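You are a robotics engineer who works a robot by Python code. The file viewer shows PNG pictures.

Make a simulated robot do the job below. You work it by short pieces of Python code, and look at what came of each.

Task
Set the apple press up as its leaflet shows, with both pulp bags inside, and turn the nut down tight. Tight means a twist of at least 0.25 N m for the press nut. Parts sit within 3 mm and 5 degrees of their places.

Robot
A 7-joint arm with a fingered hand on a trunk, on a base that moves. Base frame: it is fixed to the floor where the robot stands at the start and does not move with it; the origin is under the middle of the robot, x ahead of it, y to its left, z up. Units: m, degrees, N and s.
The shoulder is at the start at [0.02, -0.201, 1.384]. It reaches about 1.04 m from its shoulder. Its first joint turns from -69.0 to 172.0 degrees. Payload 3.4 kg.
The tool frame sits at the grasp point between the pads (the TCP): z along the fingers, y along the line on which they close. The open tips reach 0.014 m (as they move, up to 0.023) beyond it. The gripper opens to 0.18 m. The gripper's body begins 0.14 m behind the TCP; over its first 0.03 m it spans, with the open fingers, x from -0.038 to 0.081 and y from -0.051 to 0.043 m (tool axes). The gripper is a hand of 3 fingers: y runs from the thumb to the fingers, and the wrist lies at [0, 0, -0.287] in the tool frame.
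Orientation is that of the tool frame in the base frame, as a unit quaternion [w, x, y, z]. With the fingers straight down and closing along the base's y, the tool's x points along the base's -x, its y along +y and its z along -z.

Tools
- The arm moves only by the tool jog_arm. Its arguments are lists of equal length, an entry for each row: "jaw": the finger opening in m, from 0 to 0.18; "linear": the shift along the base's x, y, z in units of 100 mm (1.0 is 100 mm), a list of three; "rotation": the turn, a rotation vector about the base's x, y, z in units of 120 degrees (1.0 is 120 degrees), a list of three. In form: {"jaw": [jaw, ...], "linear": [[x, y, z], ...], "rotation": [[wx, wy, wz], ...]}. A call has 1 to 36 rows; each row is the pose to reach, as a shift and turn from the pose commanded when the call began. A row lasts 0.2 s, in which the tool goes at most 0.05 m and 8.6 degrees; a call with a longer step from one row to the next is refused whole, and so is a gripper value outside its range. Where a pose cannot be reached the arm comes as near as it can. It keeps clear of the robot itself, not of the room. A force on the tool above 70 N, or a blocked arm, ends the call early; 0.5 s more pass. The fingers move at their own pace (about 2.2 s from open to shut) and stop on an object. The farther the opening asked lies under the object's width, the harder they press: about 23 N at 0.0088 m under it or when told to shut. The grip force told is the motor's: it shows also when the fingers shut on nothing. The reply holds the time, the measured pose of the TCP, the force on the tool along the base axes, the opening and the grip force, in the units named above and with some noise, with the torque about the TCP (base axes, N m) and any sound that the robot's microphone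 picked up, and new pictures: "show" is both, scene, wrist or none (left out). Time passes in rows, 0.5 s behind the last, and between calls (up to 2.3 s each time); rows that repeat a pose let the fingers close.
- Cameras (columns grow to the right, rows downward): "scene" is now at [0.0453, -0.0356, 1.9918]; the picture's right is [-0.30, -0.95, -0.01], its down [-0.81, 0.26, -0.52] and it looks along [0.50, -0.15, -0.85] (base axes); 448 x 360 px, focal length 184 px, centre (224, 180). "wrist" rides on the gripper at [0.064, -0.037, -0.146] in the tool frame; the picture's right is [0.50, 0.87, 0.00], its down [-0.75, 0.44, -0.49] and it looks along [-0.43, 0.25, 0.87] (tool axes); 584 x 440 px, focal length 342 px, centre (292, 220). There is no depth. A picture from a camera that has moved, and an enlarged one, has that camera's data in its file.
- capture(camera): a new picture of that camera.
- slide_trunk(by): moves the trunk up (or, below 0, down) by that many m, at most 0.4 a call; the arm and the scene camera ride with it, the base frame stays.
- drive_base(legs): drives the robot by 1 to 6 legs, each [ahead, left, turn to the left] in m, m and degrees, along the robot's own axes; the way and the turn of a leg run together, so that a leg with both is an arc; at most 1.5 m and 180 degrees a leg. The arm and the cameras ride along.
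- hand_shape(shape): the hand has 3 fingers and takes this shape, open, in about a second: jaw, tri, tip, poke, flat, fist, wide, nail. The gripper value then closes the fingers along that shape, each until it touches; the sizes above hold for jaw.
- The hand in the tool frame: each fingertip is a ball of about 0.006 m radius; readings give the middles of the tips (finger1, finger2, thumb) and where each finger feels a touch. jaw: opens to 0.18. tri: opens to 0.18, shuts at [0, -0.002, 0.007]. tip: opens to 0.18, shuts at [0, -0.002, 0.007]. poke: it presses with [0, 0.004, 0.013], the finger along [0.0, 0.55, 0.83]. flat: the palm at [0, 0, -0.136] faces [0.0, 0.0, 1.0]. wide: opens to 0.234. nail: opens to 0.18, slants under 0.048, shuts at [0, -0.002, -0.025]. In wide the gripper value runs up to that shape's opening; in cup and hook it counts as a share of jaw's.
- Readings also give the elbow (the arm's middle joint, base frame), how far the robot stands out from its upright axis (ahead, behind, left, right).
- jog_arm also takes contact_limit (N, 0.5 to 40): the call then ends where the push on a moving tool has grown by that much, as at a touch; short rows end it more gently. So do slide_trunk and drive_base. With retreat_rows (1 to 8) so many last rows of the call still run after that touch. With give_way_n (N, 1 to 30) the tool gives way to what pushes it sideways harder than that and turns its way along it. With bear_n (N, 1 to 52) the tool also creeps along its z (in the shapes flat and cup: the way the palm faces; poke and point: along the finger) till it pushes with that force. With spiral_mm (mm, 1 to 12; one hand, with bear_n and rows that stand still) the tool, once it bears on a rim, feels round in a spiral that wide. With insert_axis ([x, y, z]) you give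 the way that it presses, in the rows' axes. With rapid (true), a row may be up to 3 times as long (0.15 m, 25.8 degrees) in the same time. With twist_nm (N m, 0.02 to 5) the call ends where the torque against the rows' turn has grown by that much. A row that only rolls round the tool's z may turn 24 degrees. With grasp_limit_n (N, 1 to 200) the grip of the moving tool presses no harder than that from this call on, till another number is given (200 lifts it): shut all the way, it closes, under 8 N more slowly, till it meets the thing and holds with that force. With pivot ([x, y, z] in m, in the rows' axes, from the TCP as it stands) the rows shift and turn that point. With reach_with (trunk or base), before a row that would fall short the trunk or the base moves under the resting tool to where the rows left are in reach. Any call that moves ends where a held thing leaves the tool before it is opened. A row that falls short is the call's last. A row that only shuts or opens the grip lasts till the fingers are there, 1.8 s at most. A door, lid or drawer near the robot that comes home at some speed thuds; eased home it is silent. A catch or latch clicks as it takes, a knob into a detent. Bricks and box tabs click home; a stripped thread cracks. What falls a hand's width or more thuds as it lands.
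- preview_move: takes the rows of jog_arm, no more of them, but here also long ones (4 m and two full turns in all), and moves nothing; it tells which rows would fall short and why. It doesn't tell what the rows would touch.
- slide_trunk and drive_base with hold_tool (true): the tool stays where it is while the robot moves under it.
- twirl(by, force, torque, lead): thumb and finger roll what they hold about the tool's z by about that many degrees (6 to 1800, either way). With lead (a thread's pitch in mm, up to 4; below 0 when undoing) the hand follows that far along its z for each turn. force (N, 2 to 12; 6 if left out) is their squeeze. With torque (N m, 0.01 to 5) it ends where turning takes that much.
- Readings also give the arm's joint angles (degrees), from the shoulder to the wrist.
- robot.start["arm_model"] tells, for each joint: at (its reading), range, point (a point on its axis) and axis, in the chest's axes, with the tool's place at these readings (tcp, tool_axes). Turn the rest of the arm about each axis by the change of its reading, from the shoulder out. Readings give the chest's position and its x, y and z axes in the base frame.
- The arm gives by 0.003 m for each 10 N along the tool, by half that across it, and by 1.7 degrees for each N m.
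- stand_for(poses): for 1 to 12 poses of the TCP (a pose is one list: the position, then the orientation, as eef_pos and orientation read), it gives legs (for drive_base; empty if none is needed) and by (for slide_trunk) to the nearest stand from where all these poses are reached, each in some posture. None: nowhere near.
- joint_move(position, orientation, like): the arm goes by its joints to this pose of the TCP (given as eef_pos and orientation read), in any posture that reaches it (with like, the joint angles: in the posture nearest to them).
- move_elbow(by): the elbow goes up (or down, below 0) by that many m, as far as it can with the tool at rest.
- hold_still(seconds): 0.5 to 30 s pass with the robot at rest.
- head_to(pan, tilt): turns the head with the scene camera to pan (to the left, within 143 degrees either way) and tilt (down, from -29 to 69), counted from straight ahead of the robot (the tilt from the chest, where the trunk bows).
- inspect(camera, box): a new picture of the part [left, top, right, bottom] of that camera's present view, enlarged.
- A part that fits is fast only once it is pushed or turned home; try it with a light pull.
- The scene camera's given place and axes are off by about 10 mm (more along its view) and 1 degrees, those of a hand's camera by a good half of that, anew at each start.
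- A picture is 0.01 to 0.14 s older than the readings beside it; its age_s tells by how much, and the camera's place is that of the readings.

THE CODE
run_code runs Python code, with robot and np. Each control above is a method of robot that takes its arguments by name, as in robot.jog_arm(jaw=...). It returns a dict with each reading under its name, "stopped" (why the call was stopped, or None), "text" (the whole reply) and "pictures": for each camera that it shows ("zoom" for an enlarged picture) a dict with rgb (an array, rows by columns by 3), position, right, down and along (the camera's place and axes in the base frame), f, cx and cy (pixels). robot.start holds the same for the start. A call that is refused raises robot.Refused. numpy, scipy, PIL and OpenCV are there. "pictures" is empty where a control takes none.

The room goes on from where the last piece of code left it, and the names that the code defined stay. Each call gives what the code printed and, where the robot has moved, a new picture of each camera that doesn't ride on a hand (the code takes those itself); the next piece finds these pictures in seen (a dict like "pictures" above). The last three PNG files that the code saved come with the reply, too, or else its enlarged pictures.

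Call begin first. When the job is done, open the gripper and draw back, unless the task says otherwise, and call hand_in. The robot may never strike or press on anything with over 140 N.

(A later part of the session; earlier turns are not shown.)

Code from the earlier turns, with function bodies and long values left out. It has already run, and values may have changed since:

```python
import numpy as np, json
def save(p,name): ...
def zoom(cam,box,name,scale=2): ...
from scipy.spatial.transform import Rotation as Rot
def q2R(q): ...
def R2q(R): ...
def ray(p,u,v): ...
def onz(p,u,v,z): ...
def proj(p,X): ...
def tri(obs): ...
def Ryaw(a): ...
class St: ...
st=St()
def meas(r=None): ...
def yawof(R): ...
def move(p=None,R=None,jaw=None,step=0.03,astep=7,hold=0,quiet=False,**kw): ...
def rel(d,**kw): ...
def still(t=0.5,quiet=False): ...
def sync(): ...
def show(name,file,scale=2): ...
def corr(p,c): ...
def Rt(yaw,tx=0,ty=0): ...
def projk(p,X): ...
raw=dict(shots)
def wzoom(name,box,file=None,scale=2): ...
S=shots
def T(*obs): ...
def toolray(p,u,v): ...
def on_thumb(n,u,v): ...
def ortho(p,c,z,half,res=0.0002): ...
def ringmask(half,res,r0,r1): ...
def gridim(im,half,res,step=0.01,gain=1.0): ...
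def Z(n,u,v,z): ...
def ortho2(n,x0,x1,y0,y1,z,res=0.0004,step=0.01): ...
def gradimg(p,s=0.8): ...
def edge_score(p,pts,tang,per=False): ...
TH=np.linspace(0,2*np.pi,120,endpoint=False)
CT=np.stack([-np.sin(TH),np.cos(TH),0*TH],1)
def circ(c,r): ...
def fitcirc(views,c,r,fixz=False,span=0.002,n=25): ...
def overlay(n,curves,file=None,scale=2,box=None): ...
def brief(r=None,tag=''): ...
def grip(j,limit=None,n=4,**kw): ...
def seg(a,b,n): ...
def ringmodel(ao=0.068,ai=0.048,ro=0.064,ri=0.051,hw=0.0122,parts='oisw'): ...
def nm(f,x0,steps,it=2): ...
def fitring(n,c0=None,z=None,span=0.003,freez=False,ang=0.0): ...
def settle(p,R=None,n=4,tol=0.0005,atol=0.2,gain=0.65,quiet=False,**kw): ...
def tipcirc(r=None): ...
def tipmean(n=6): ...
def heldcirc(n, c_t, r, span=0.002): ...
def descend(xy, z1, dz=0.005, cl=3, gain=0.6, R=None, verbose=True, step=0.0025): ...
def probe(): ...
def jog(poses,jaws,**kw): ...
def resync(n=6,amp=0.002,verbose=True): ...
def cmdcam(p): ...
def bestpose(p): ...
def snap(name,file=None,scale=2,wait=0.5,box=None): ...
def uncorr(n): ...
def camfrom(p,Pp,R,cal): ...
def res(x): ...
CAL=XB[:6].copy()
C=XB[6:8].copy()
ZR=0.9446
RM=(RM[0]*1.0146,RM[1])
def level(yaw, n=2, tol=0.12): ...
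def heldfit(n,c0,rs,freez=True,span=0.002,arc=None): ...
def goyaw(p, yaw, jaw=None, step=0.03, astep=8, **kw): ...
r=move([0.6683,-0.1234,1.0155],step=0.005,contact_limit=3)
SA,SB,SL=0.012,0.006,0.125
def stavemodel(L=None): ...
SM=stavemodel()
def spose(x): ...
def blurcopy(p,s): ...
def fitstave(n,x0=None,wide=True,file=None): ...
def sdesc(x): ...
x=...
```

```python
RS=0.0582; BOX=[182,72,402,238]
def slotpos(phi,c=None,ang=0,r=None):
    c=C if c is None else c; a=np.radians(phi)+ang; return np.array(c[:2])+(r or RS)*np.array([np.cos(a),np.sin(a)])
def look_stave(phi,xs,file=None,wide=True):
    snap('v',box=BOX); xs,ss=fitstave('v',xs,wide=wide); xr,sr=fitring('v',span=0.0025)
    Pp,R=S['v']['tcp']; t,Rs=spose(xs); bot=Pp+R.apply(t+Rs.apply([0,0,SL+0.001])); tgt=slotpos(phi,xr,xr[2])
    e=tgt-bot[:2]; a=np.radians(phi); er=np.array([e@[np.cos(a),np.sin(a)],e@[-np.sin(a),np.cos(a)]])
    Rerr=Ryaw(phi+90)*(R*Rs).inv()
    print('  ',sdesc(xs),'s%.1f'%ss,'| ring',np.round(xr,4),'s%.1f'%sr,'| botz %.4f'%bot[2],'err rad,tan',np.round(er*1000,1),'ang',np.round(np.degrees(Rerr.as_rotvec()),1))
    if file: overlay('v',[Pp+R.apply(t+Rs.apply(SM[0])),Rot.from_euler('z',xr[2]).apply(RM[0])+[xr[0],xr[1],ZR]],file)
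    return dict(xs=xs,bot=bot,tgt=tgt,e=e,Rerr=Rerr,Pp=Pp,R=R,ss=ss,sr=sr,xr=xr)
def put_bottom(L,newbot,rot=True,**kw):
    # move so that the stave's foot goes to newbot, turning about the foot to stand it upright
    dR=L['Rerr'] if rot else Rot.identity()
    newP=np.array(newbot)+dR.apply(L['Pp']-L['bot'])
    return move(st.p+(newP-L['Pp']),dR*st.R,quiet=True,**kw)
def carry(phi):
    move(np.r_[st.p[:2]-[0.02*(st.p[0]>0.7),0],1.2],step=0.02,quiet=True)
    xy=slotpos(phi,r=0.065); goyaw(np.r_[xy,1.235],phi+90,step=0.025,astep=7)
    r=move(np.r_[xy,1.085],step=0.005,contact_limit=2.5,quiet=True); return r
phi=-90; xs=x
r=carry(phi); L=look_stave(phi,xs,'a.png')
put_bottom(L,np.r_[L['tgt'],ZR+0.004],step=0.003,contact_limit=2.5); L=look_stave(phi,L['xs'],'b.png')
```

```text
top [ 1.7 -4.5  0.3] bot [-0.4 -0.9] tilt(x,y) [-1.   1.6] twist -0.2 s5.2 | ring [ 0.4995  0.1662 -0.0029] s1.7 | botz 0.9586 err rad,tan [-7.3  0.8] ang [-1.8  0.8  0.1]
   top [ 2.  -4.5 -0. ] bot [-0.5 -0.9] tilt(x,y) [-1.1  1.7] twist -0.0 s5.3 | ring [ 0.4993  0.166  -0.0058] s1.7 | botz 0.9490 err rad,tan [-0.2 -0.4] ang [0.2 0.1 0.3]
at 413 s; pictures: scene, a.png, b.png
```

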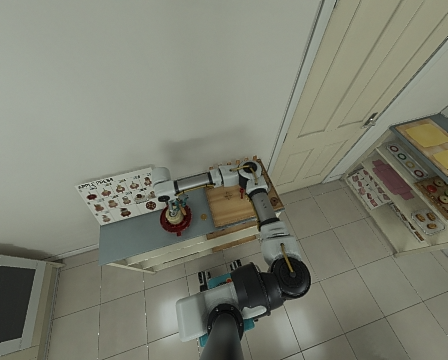

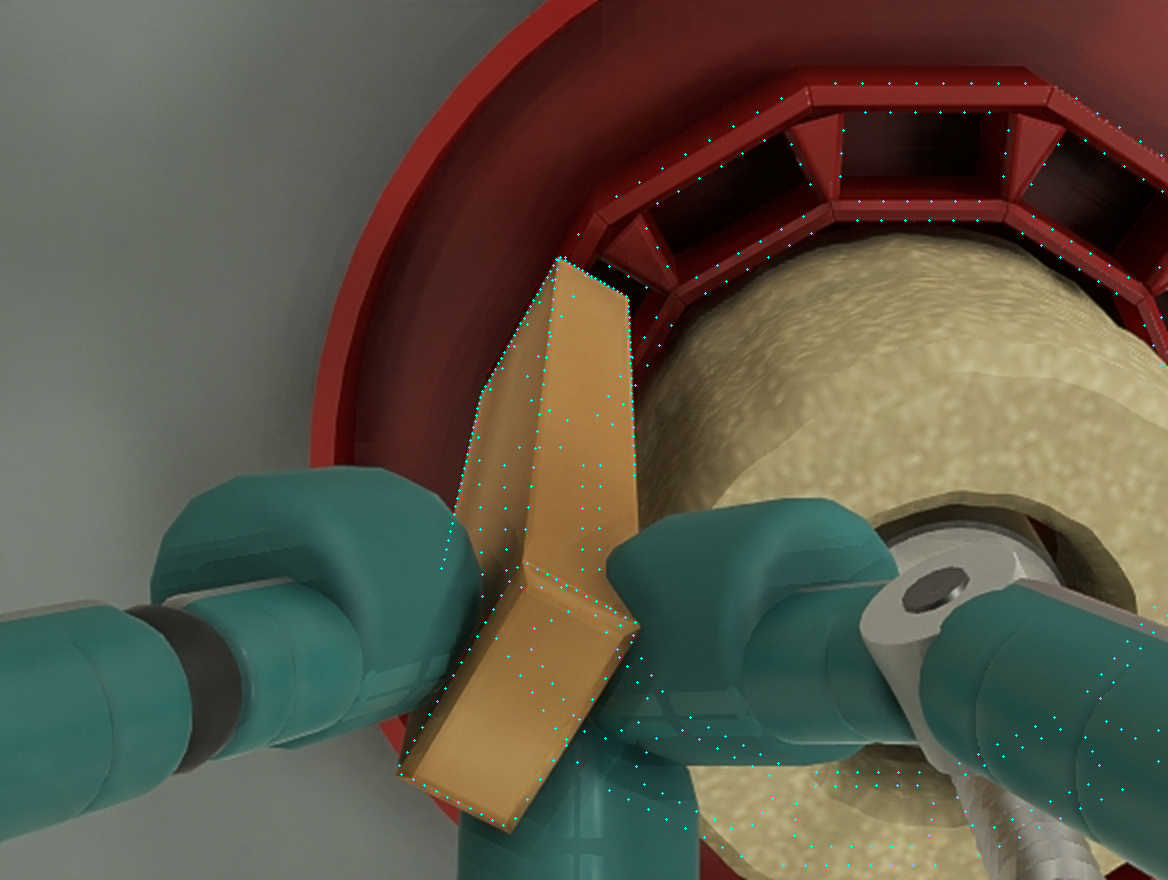

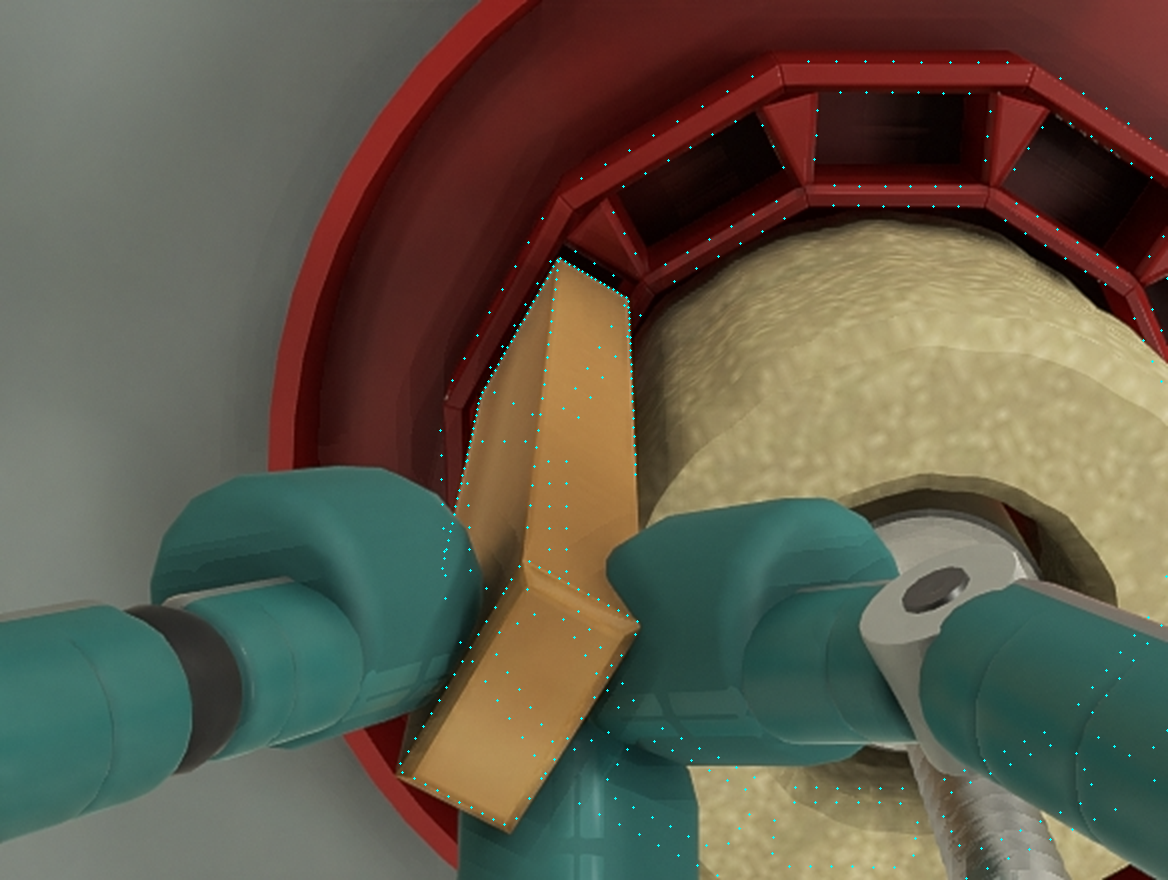

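```python
z0=st.p[2]
r=rel([L['e'][0],L['e'][1],-0.001],quiet=True)
r=rel([0,0,-0.03],step=0.002,contact_limit=2.5); still(); print('went',z0-st.p[2]); L2=look_stave(phi,L['xs'],'a.png',wide=False)
```

```text
p [0.5013 0.1125 1.05  ] yaw -0.4 z [-0.018 -0.034] F [-0.7, 0.2, 1.0] T [0.01, 0.01, -0.03] gap 0.013 g 7.7 | stop: stopped in row 15: the force on the tool changed by as much 
     touch: [[0.0047, 0.0019, 0.0048], [-0.004, 0.0013, 0.0063], [-0.0009, -0.0101, 0.0073]]
 p [0.5013 0.1125 1.05  ] yaw -0.4 z [-0.018 -0.032] F [0.35, -0.22, 1.21] T [0.06, -0.01, 0.0] gap 0.013 g 8.4 | stop: 
     touch: [[0.0053, 0.0016, 0.0052], [-0.0039, 0.0018, 0.0063], [0.0, -0.0097, 0.0072]]
went 0.024911228875188707
   top [ 1.4 -4.6 -0.4] bot [-0.2 -0.2] tilt(x,y) [-0.7  2. ] twist 0.1 s3.9 | ring [ 0.4989  0.1661 -0.    ] s1.3 | botz 0.9246 err rad,tan [0.1 0.4] ang [-0.1 -0.4  0.4]
at 418 s; pictures: scene, a.png
```

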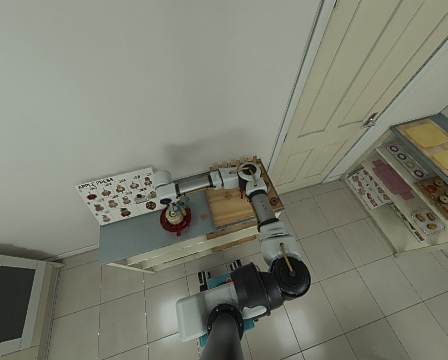

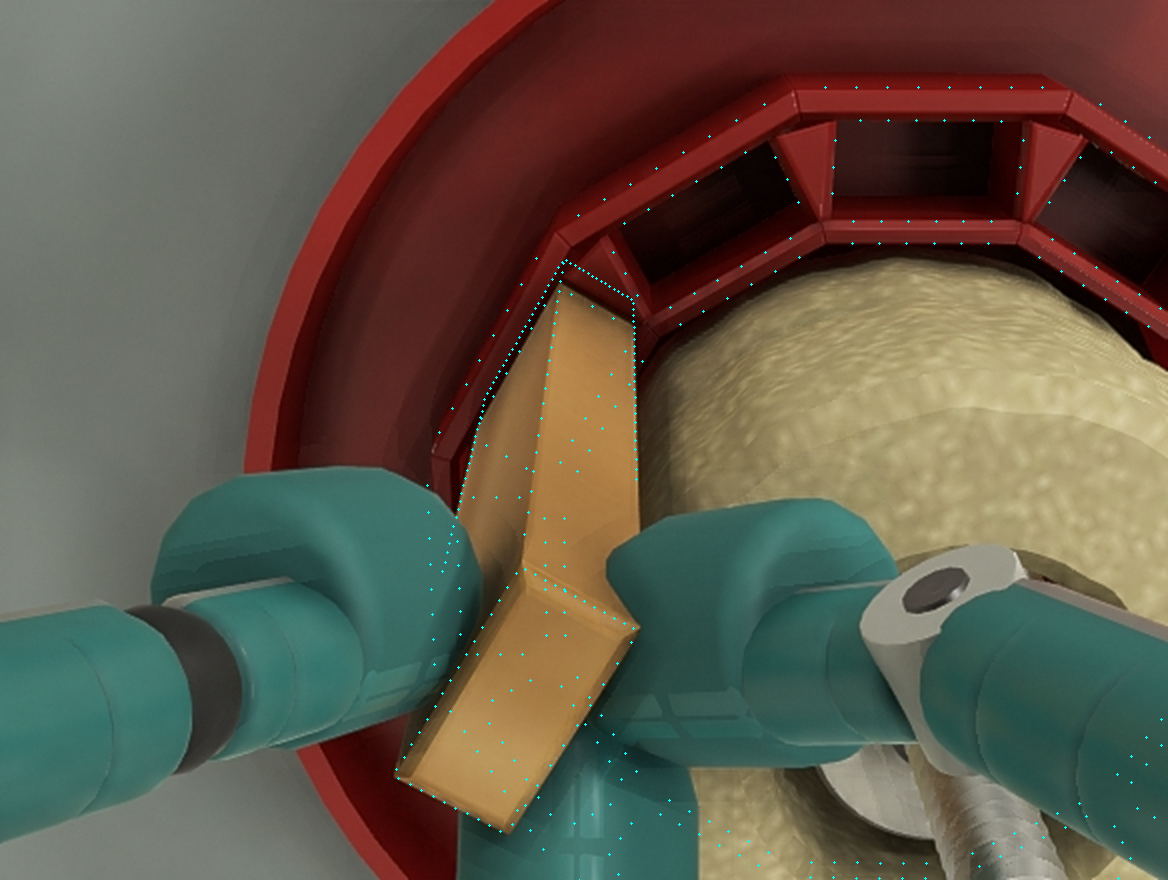

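```python
r=rel([0,0,-0.004],step=0.001,contact_limit=5); still()
rel([0,0,0.001],quiet=True)
move(jaw=0.032,hold=2); rel([0,0,0.03],step=0.006); snap('v0k','a.png')
```

```text
p [0.5016 0.1124 1.0498] yaw -0.4 z [-0.018 -0.034] F [-0.3, -0.8, 0.5] T [0.0, 0.0, 0.04] gap 0.0128 g 8.4 | stop: stopped in row 5: the force on the tool changed by as much a
     touch: [[0.0057, 0.0021, 0.005], [-0.0049, 0.0016, 0.0056], [0.0001, -0.0106, 0.0075]]
 p [0.5016 0.1124 1.0498] yaw -0.4 z [-0.018 -0.034] F [-0.42, 0.01, 0.96] T [-0.01, 0.01, 0.0] gap 0.0128 g 7.8 | stop: 
     touch: [[0.0061, 0.002, 0.0051], [-0.0045, 0.0021, 0.0064], [-0.0004, -0.0101, 0.0067]]
 p [0.5016 0.1122 1.0505] yaw -0.4 z [-0.018 -0.032] F [0.04, -0.08, 0.0] T [-0.03, 0.0, 0.03] gap 0.0327 g 0.1 | stop: 
 p [0.4992 0.1118 1.0812] yaw -0.4 z [-0.018 -0.032] F [-0.4, 0.0, -0.7] T [-0.01, 0.01, -0.05] gap 0.0327 g 0.0 | stop:
at 425 s; pictures: scene, a.png
```

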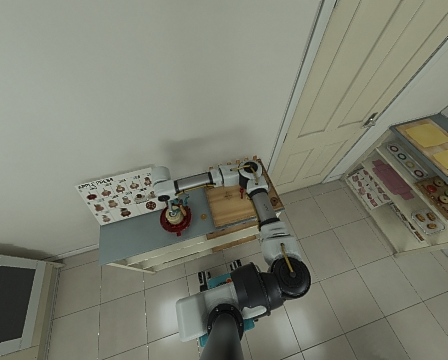

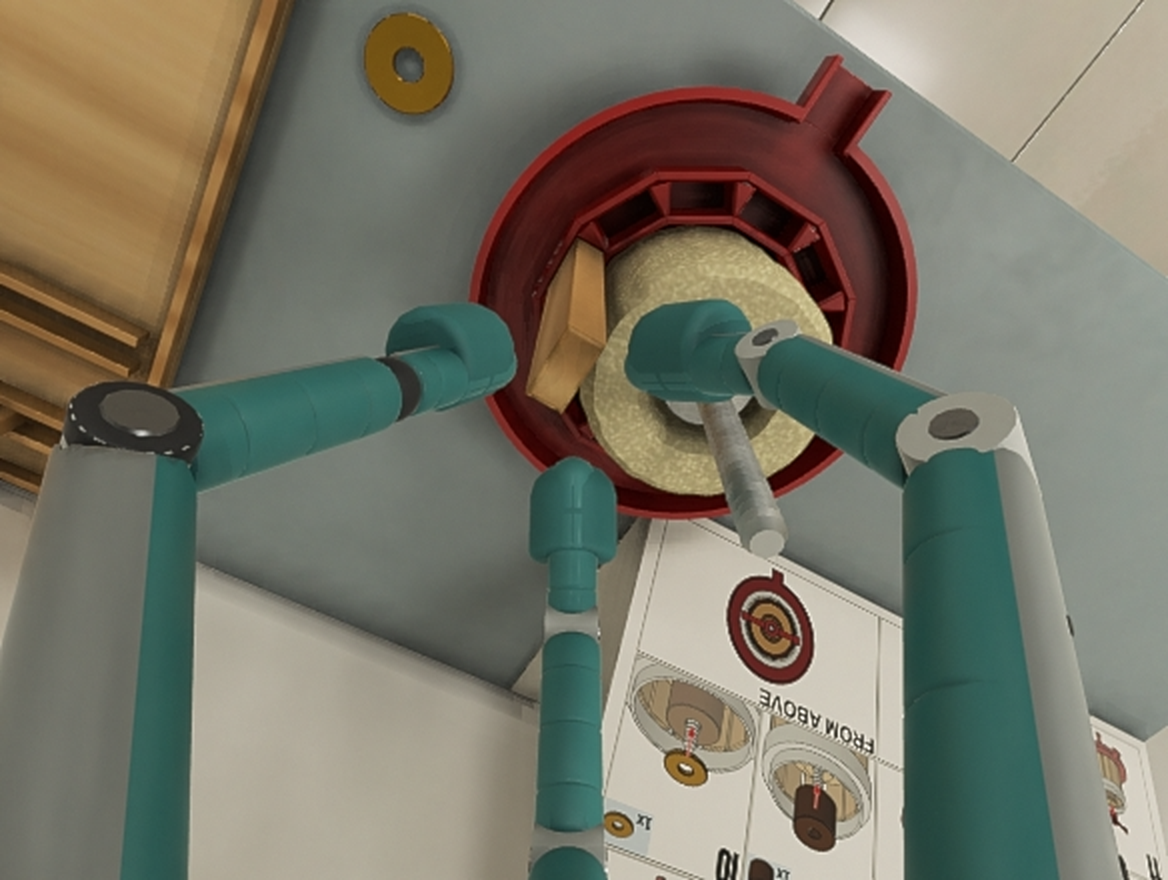

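```python
def rectmodel(a=SA,b=SB):
    E=[seg([a,-b,0],[a,b,0],12),seg([a,-b,0],[-a,-b,0],20),seg([-a,-b,0],[-a,b,0],12),seg([a,b,0],[-a,b,0],20)]
    return np.vstack([e[0] for e in E]),np.vstack([e[1] for e in E])
RECT=rectmodel()
def fit_rack(n,xy):
    Rr=Ryaw(-90); pts=Rr.apply(SM[0][:112]); tg=Rr.apply(SM[1][:112]); keep=pts[:,2]>-0.1; pts,tg=pts[keep],tg[keep]
    f=lambda x:-edge_score(blurcopy(S[n],1.5),pts+[x[0],x[1],1.015],tg)
    g=np.arange(-0.003,0.0031,0.0003); x0=min(([xy[0]+a,xy[1]+b] for a in g for b in g),key=f)
    x,s=nm(f,x0,[.0002]*2,1); return x,s,pts+[x[0],x[1],1.015]
class Abort(Exception): pass
def chk(r,what):
    if r['stopped']: raise Abort(what+': '+r['stopped'])
def pick(row,i,file=None):
    xy=np.array([0.6647+0.07*row,-0.1232-0.062*i])
    chk(move(np.r_[st.p[:2],1.14],quiet=True,jaw=0.036),'rise')
    chk(goyaw([0.63,xy[1],1.12],-90),'transit')
    chk(move([xy[0]+0.0038,xy[1],1.05],quiet=True,step=0.012,**({'contact_limit':4} if row else {})),'approach'); level(-90,n=1)
    snap('r',box=[212,110,372,230]); x,s,pts=fit_rack('r',xy); Pp,R=S['r']['tcp']
    print('rack',row,i,'found',x,'d',np.round((x-xy)*1000,1),'s%.1f'%s,'cmd err',np.round((Pp-st.p)*1000,1),'out',st.r['stands out'][0])
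    if file: overlay('r',[pts],file)
    if np.linalg.norm(x-xy)>0.0035: raise Abort('rack fit')
    chk(move(st.p+np.r_[x+[0.004,0]-Pp[:2],1.0155-Pp[2]],step=0.005,contact_limit=3,quiet=True),'down')
    r=jog([(st.p,st.R)]*4,[0.0]*4,grasp_limit_n=8); brief(r,'grip')
    if not 0.010<r['finger_gap']<0.02: raise Abort('grip')
    chk(rel([0,0,0.03],step=0.006,quiet=True),'lift'); still(0.5,True)
    if not 0.010<st.r['finger_gap']<0.02: raise Abort('grip lost')
def align(phi,file=None):
    chk(carry(phi),'carry'); L=look_stave(phi,None)
    for k in range(4):
        if L['ss']<3.5 or np.linalg.norm(L['e'])>0.018 or np.degrees(L['Rerr'].magnitude())>8: overlay('v',[],'c.png'); raise Abort('fit doubtful')
        chk(put_bottom(L,np.r_[L['tgt'],ZR+0.004],rot=(k==0 or np.degrees(L['Rerr'].magnitude())>1.0),step=0.003,contact_limit=2.5),'align')
        L=look_stave(phi,L['xs'],file)
        if np.linalg.norm(L['e'])<0.0009 and np.degrees(L['Rerr'].magnitude())<1.5: return L
    raise Abort('no convergence')
def insert(phi,L,file=None):
    z0=st.p[2]; rel([L['e'][0],L['e'][1],-0.001],quiet=True)
    r=rel([0,0,-0.03],step=0.002,contact_limit=2.5); zb=L['bot'][2]-(z0-st.p[2]); print('   foot z %.4f'%zb)
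    if zb>0.927 or not r['stopped']: snap('v','c.png',box=BOX); raise Abort('not seated')
    still(0.5,True); move(jaw=0.032,hold=2,quiet=True); chk(rel([0,0,0.03],step=0.006,quiet=True),'clear'); snap('placed%d'%phi,file)
st.yaw=0
pick(0,1,'a.png'); L=align(-30,'b.png'); insert(-30,L,'c.png')
```

```text
rack 0 1 found [ 0.6651 -0.1857] d [ 0.4 -0.5] s3.4 cmd err [ 0.1 -0.8 -0.1] out 0.721
grip p [ 0.6684 -0.1846  1.0155] yaw -90.0 z [0.    0.003] F [-0.02, 0.22, -0.06] T [-0.03, 0.0, -0.02] gap 0.0149 g 7.3 | stop: 
     touch: [[0.0061, 0.0008, 0.0048], [-0.0067, 0.0015, 0.0051], [0.0003, -0.0112, 0.0074]]
   top [-1.1 -3.2  1.6] bot [-1.8  1. ] tilt(x,y) [-0.3  1.9] twist 0.4 s4.5 | ring [0.4979 0.1661 0.0008] s1.2 | botz 0.9583 err rad,tan [-6.3 -2.3] ang [-1.2 -1.3  0.7]
   top [-1.1 -4.2  1. ] bot [-1.6  1.1] tilt(x,y) [-0.3  2.4] twist 0.3 s4.5 | ring [0.499  0.165  0.0009] s1.2 | botz 0.9481 err rad,tan [ 1.7 -0.7] ang [-0.2 -0.5 -0.3]
   top [-0.9 -4.   0.7] bot [-1.6  1. ] tilt(x,y) [-0.4  2.3] twist 0.5 s4.8 | ring [0.4983 0.166  0.0087] s1.2 | botz 0.9501 err rad,tan [-1.3  1.8] ang [-0.3 -0.3 -0.1]
   top [-0.3 -4.5 -0.3] bot [-1.4  1. ] tilt(x,y) [-0.5  2.5] twist -0.1 s4.5 | ring [0.4991 0.1649 0.0037] s1.1 | botz 0.9493 err rad,tan [ 1.4 -0.3] ang [-0.5 -0.4 -0.7]
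   top [-1.7 -2.9  1.9] bot [-2.   1.1] tilt(x,y) [-0.1  1.9] twist 0.5 s4.3 | ring [0.4991 0.1662 0.0005] s1.1 | botz 0.9451 err rad,tan [-0.7  0.4] ang [ 0.1 -0.1 -0.1]
 p [0.5462 0.1374 1.0521] yaw 60.7 z [ 0.027 -0.022] F [-0.2, 0.2, 0.3] T [0.01, -0.03, -0.02] gap 0.0152 g 8.1 | stop: stopped in row 14: the force on the tool changed by as much 
     touch: [[0.0032, 0.0033, 0.0054], [-0.0027, 0.0031, 0.0051], [0.0003, -0.0094, 0.0065]]
   foot z 0.9237
at 467 s; pictures: scene, a.png, b.png, c.png
```

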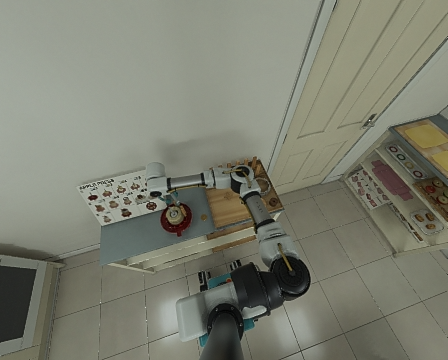

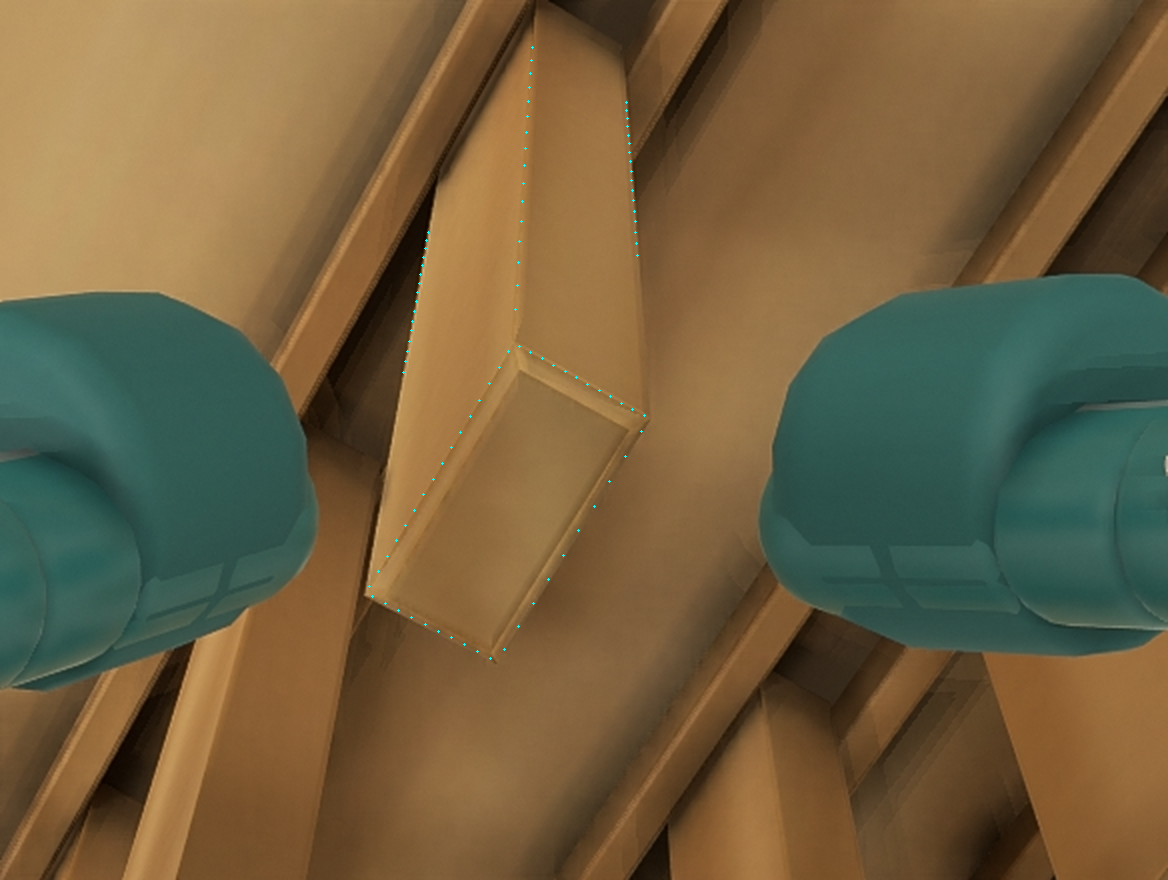

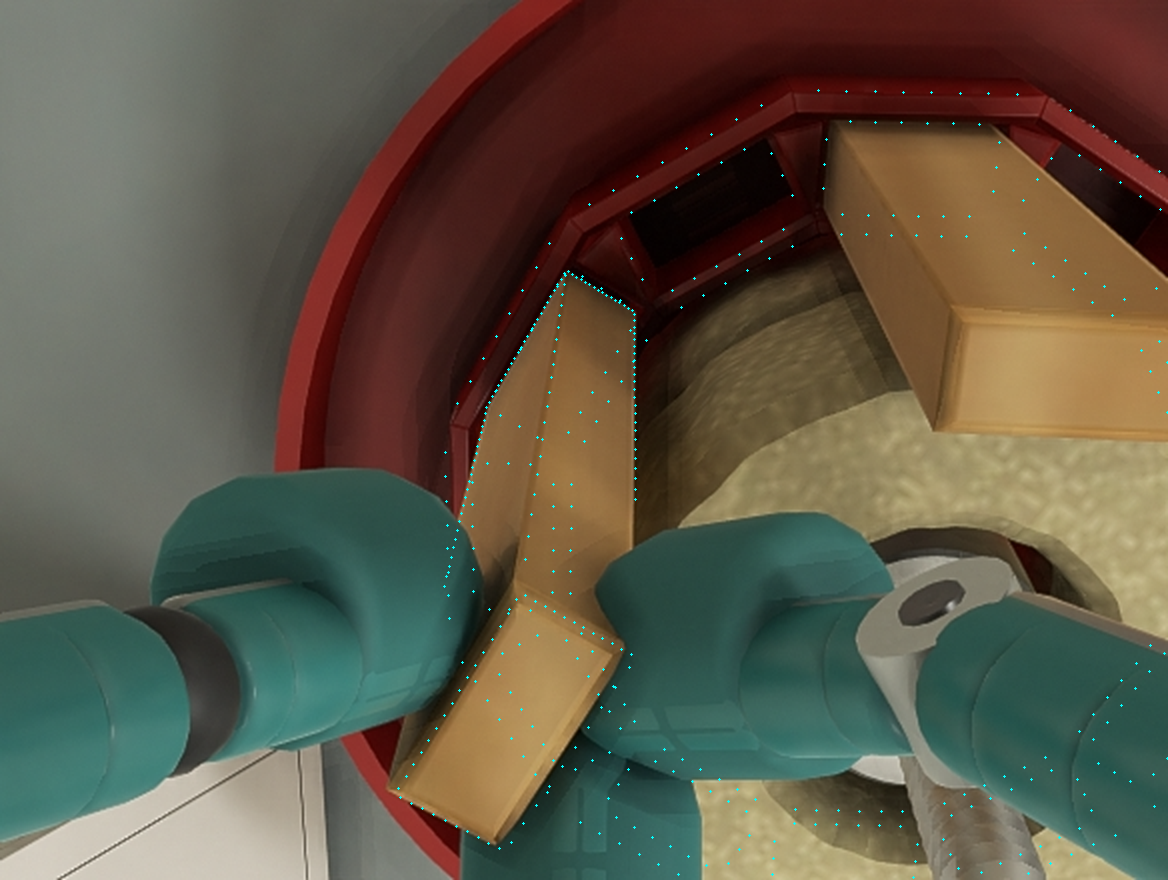

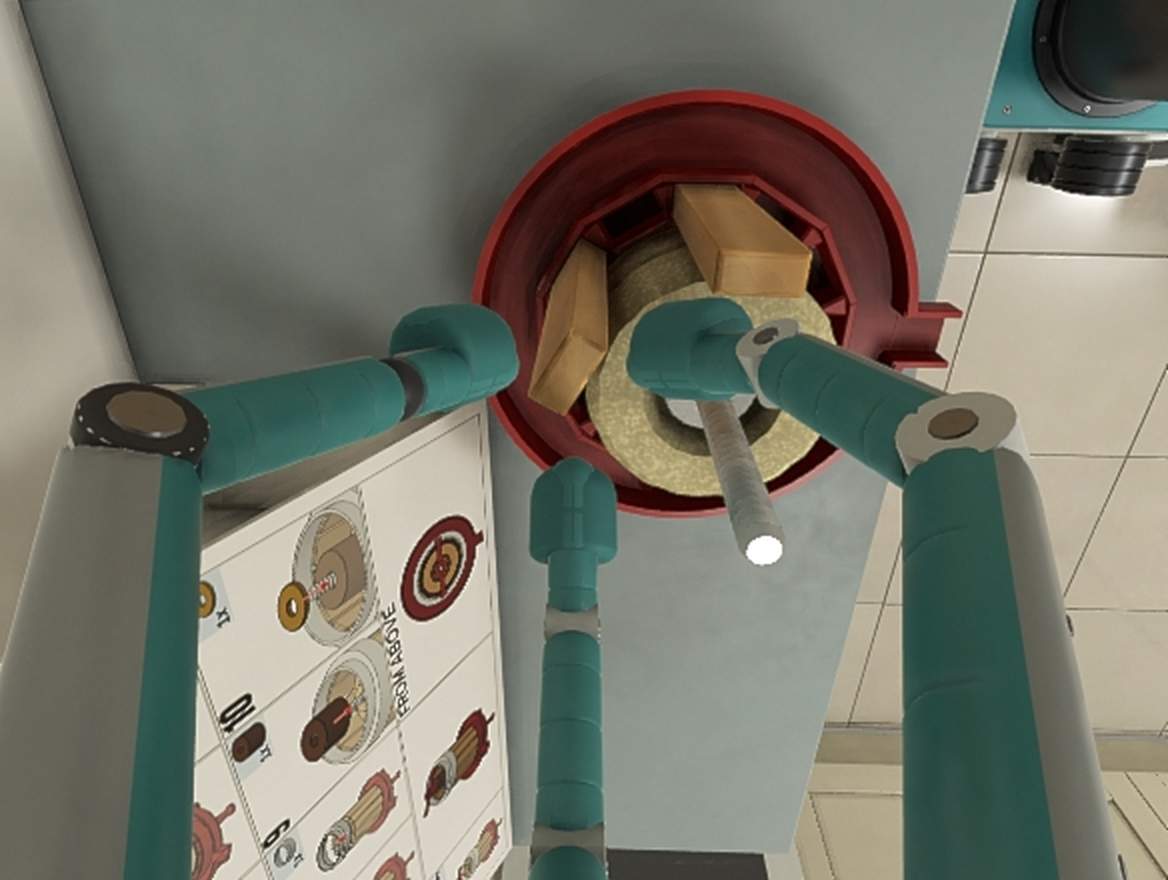

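```python
# rim circles relative to ring, from earlier pictures re-corrected with the present calibration
def recal(n):
    Pp,R=uncorr(n); q=dict(raw[n]); q.update(camfrom(raw[n],Pp,R,CAL)); q['tcp']=(Pp,R); q.pop('g',None); return q
vs=[]
for n in ['c0','c1','c2','c6','c7','c8','p1z','p3z','p4z','p2z','b1c','b2d']:
    S['_'+n]=recal(n); x,s=fitring('_'+n); vs.append(('_'+n,x))
mm=np.abs(((np.degrees(TH)-180+180)%360)-180)>14
best=[]
for r0 in np.arange(0.090,0.102,0.0004):
    for z0 in np.arange(0.93,0.946,0.001):
        best.append((sum(edge_score(S[n],circ([x[0],x[1],z0],r0)[mm],CT[mm]) for n,x in vs),r0,z0))
best.sort(reverse=True); print(np.round(best[:14],4))
```

```text
[[67.1681  0.0936  0.94  ]
 [66.3462  0.0936  0.941 ]
 [65.8151  0.094   0.939 ]
 [65.7669  0.094   0.94  ]
 [64.4928  0.0932  0.941 ]
 [63.5086  0.0932  0.942 ]
 [62.1132  0.0944  0.939 ]
 [61.8761  0.0944  0.938 ]
 [61.3278  0.0936  0.939 ]
 [60.1923  0.0928  0.942 ]
 [60.047   0.094   0.938 ]
 [59.298   0.0932  0.94  ]
 [59.2521  0.0936  0.942 ]
 [59.1093  0.094   0.941 ]]
at 467 s; pictures: none, as the robot has not moved
```

```python
TH2=np.linspace(-np.radians(166),np.radians(166),240); CU2=np.stack([np.cos(TH2),np.sin(TH2),0*TH2],1); CT2=np.stack([-np.sin(TH2),np.cos(TH2),0*TH2],1)
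RM0=RM; RM=(np.vstack([RM0[0],0.0937*CU2+[0,0,0.940-ZR]]),np.vstack([RM0[1],CT2]))
def fitring(n,c0=None,z=None,span=0.003,freez=False,ang=0.0,freeang=False):
    c0=C if c0 is None else c0; z=ZR if z is None else z
    def f(x):
        Rz=Rot.from_euler('z',x[2] if freeang else ang); return -edge_score(S[n],Rz.apply(RM[0])+[x[0],x[1],x[3] if freez else z],Rz.apply(RM[1]))
    g=np.arange(-span,span+1e-9,0.0004)
    x0=min(([c0[0]+a,c0[1]+b,ang]+([z] if freez else []) for a in g for b in g),key=f)
    x,s=nm(f,x0,[.0003,.0003,.004]+([.001] if freez else []),1)
    if not freeang: x[2]=ang
    return x,s
def fitstave(n,x0=None,wide=True,file=None,ztop=0.0003):
    p=S[n]; Pp,R=p['tcp']; x=np.array([0,-0.0042,ztop,0,-0.001,0.] if x0 is None else x0,float)
    def sc(x,q,sl=slice(None)):
        t,Rs=spose(x); return edge_score(q,Pp+R.apply(t+Rs.apply(SM[0][sl])),(R*Rs).apply(SM[1][sl]))-0.05*((x[2]-ztop)/0.0005)**2
    if wide:
        q=blurcopy(p,2.0)
        g=np.arange(-0.003,0.0031,0.0004); c=[x+[a,b,0,0,0,0] for a in g for b in g]; x=max(c,key=lambda y:sc(y,q,slice(0,48)))
        c=[x+[0,0,0,a,b,0] for a in np.arange(-0.008,0.0081,0.0006) for b in np.arange(-0.008,0.0121,0.0006)]; x=max(c,key=lambda y:sc(y,q,slice(48,None)))
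        x,s=nm(lambda y:-sc(y,q),x,[.0003,.0003,.0003,.0004,.0004,.02],1)
    q=blurcopy(p,1.0); x,s=nm(lambda y:-sc(y,q),x,[.0002,.0002,.0002,.0002,.0002,.01],2)
    t,Rs=spose(x)
    if file: overlay(n,[Pp+R.apply(t+Rs.apply(SM[0]))],file)
    return x,s
def align(phi,file=None,docarry=True):
    if docarry: chk(carry(phi),'carry')
    L=look_stave(phi,None)
    for k in range(5):
        if L['ss']<3.0 or np.linalg.norm(L['e'])>0.018 or np.degrees(L['Rerr'].magnitude())>8: overlay('v',[],'c.png'); raise Abort('fit doubtful')
        if k==0 or np.degrees(L['Rerr'].magnitude())>1.5: chk(put_bottom(L,np.r_[L['tgt'],ZR+0.006],step=0.003,contact_limit=2.5),'align')
        else: chk(rel(np.r_[0.7*L['e'],-0.001*(L['bot'][2]>ZR+0.004)],quiet=True),'align')
        L=look_stave(phi,L['xs'],file)
        if np.linalg.norm(L['e'])<0.001 and np.degrees(L['Rerr'].magnitude())<1.5: return L
    raise Abort('no convergence')
def insert(phi,L,file=None):
    z0=st.p[2]; rel([0.7*L['e'][0],0.7*L['e'][1],-0.001],quiet=True)
    r=rel([0,0,-0.032],step=0.002,contact_limit=2.5); zb=L['bot'][2]-(z0-st.p[2]); print('   foot z %.4f'%zb)
    if zb>0.9275 or not r['stopped']: snap('v','c.png',box=BOX); raise Abort('not seated')
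    still(0.5,True); move(jaw=0.032,hold=2,quiet=True); chk(rel([0,0,0.03],step=0.006,quiet=True),'clear'); snap('placed%d'%phi,file)
pick(0,2); L=align(30); insert(30,L,'a.png')
pick(0,3); L=align(-60,'b.png'); insert(-60,L,'c.png')
```

```text
rack 0 2 found [ 0.6648 -0.2473] d [ 0.1 -0.1] s3.2 cmd err [-0.6 -0.1 -1.1] out 0.72
grip p [ 0.67   -0.2489  1.0152] yaw -90.1 z [-0.001  0.004] F [0.16, -0.01, 0.22] T [-0.02, -0.03, 0.02] gap 0.0133 g 5.5 | stop: 
     touch: [[0.0064, 0.0015, 0.0064], [-0.0071, 0.0022, 0.0055], [0.0002, -0.01, 0.0074]]
   top [ 1.4 -4.4  0.3] bot [ 3.4 -0.5] tilt(x,y) [0.9 1.8] twist -0.3 s4.2 | ring [0.4988 0.1665 0.    ] s1.1 | botz 0.9592 err rad,tan [-7.4  3.6] ang [ 1.6 -1.  -0.1]
   top [ 1.2 -4.3  0.4] bot [ 3.5 -0.4] tilt(x,y) [1.1 1.8] twist -0.3 s4.2 | ring [0.4982 0.1666 0.    ] s1.1 | botz 0.9498 err rad,tan [1.7 1. ] ang [ 0.4 -0.1 -0.1]
   top [ 0.  -4.2  0.2] bot [ 3.6 -0.4] tilt(x,y) [1.6 1.7] twist 0.4 s3.9 | ring [0.4986 0.1665 0.    ] s1.1 | botz 0.9488 err rad,tan [0.3 0.3] ang [0.9 0.2 0.7]
 p [0.5465 0.1956 1.0521] yaw 119.8 z [0.015 0.026] F [0.3, -0.6, 1.5] T [0.05, 0.0, 0.0] gap 0.0138 g 6.5 | stop: stopped in row 15: the force on the tool changed by as much 
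     touch: [[0.0068, 0.0013, 0.0065], [-0.0068, 0.0014, 0.0061], [0.0, -0.0104, 0.0067]]
   foot z 0.9256
rack 0 3 found [ 0.6655 -0.3094] d [ 0.8 -0.2] s3.2 cmd err [-1.4 -1.2 -0.5] out 0.718
grip p [ 0.67   -0.3093  1.0153] yaw -90.2 z [-0.003  0.   ] F [-0.03, -0.01, -0.04] T [-0.03, 0.02, -0.03] gap 0.0138 g 8.0 | stop: 
     touch: [[0.0041, 0.0003, 0.0062], [-0.0069, 0.0017, 0.0067], [0.0, -0.0105, 0.0069]]
   top [-2.4 -4.5  0.3] bot [2.2 0.3] tilt(x,y) [2.1 2.2] twist 1.8 s4.0 | ring [0.4989 0.166  0.    ] s1.3 | botz 0.9580 err rad,tan [-5.3  2.9] ang [-0.7 -2.9  2.2]
   top [-2.2 -5.7  0.2] bot [2.3 0.5] tilt(x,y) [2.1 2.8] twist 2.0 s3.9 | ring [0.4994 0.1659 0.    ] s1.3 | botz 0.9507 err rad,tan [0.1 1.3] ang [-0.5 -0.5  0. ]
   top [-2.1 -5.7  0.3] bot [2.4 0.5] tilt(x,y) [2.1 2.9] twist 2.3 s3.8 | ring [0.4989 0.1663 0.    ] s1.2 | botz 0.9499 err rad,tan [-0.5  0.1] ang [-0.5 -0.4  0.3]
 p [0.526  0.1174 1.0504] yaw 32.0 z [ 0.047 -0.012] F [-0.1, 0.7, -0.1] T [0.0, -0.03, 0.03] gap 0.0152 g 8.2 | stop: stopped in row 16: the force on the tool changed by as much 
     touch: [[0.0053, 0.0012, 0.0075], [-0.0081, 0.0005, 0.0059], [0.0003, -0.0108, 0.0074]]
   foot z 0.9238
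at 553 s; pictures: scene, a.png, b.png, c.png
```

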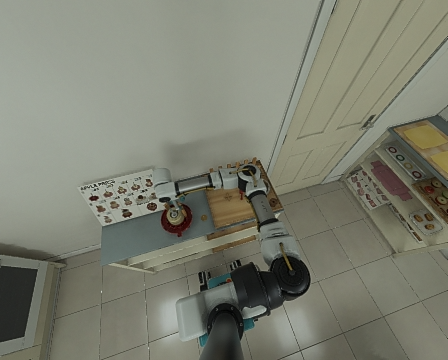

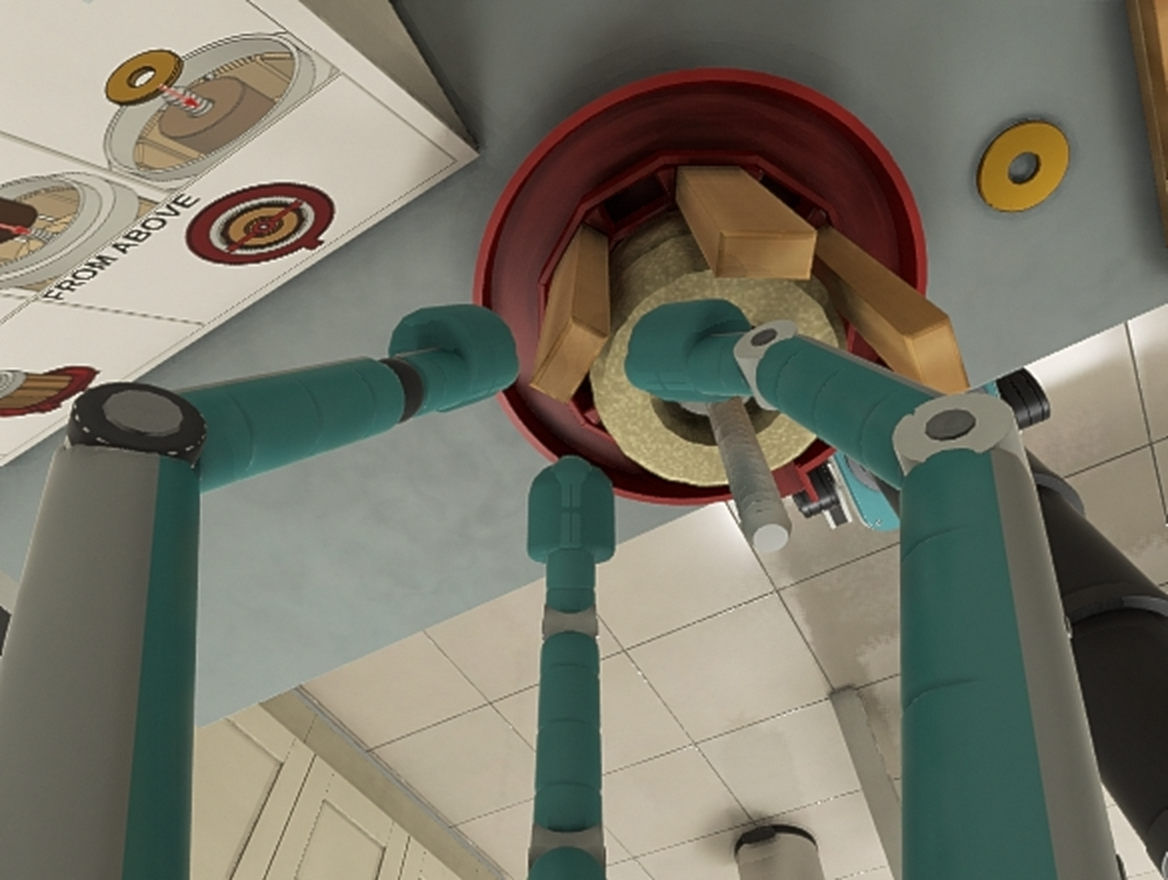

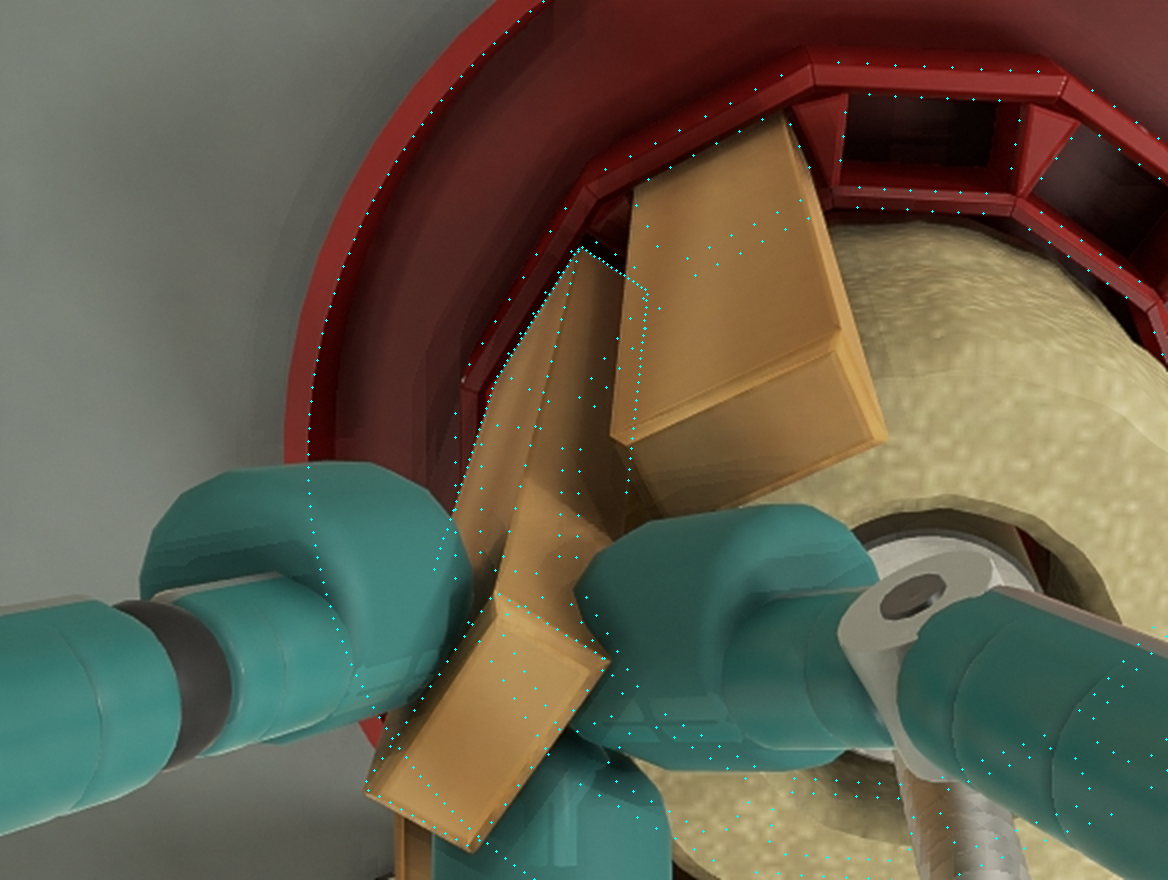

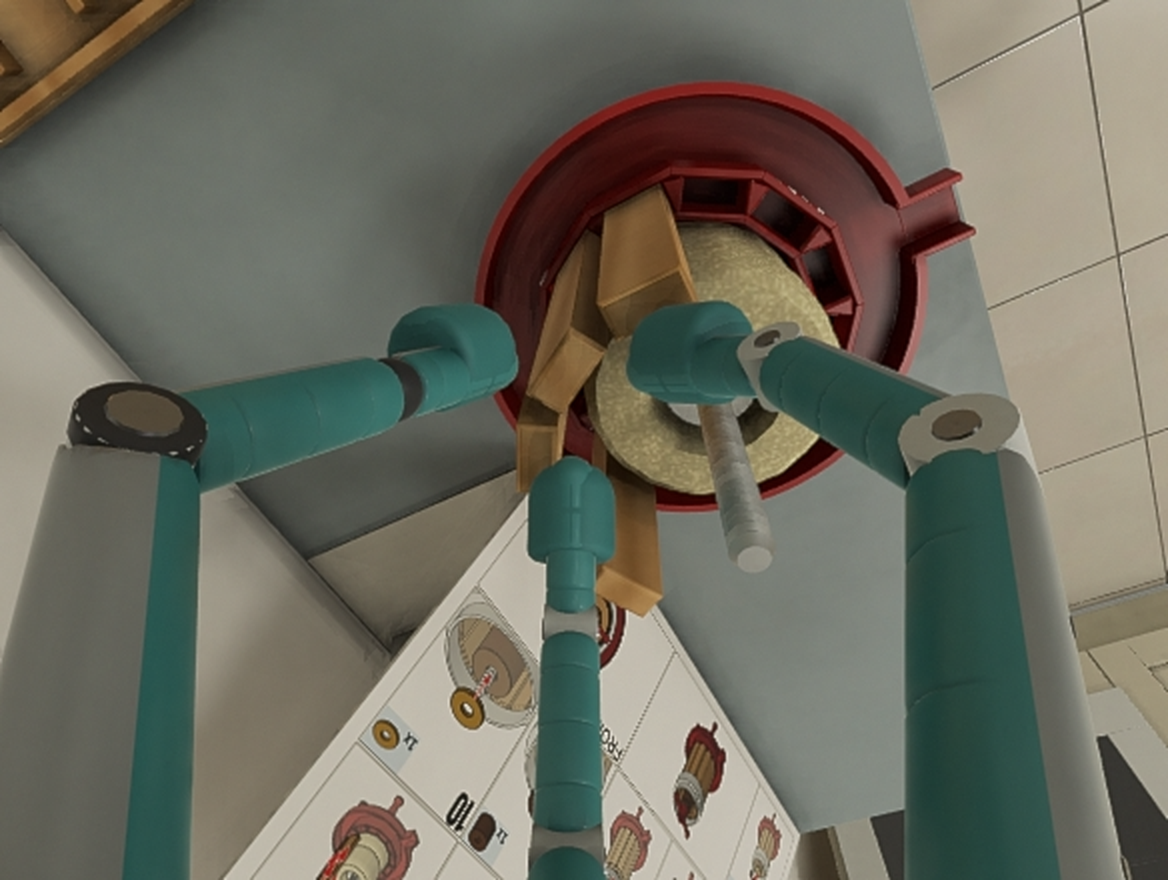

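```python
pick(0,4); L=align(0); insert(0,L,'a.png')
pick(0,5); L=align(60,'b.png'); insert(60,L,'c.png')
```

```text
rack 0 4 found [ 0.6658 -0.3718] d [ 1.1 -0.6] s3.3 cmd err [-0.5  0.4  0.4] out 0.718
grip p [ 0.6689 -0.3733  1.0148] yaw -90.3 z [-0.001  0.001] F [-0.09, -0.17, 0.22] T [-0.02, 0.01, -0.04] gap 0.0149 g 8.6 | stop: 
     touch: [[0.0071, 0.0026, 0.005], [-0.0064, 0.0048, 0.0062], [0.0005, -0.009, 0.0068]]
   top [ 3.  -5.4  0.3] bot [-1.2 -0.8] tilt(x,y) [-1.9  2.1] twist -0.8 s2.1 | ring [0.4989 0.1663 0.    ] s1.1 | botz 0.9600 err rad,tan [-7.2 -0.5] ang [-1.9 -1.9 -0.5]
Traceback (most recent call last):
  File "code61", line 2, in <module>
    pick(0,4); L=align(0); insert(0,L,'a.png')
                 ~~~~~^^^
  File "code60", line 30, in align
    if L['ss']<3.0 or np.linalg.norm(L['e'])>0.018 or np.degrees(L['Rerr'].magnitude())>8: overlay('v',[],'c.png'); raise Abort('fit doubtful')
                                                                                                                    ^^^^^^^^^^^^^^^^^^^^^^^^^^^
Abort: fit doubtful
at 584 s; pictures: scene, c.png
```

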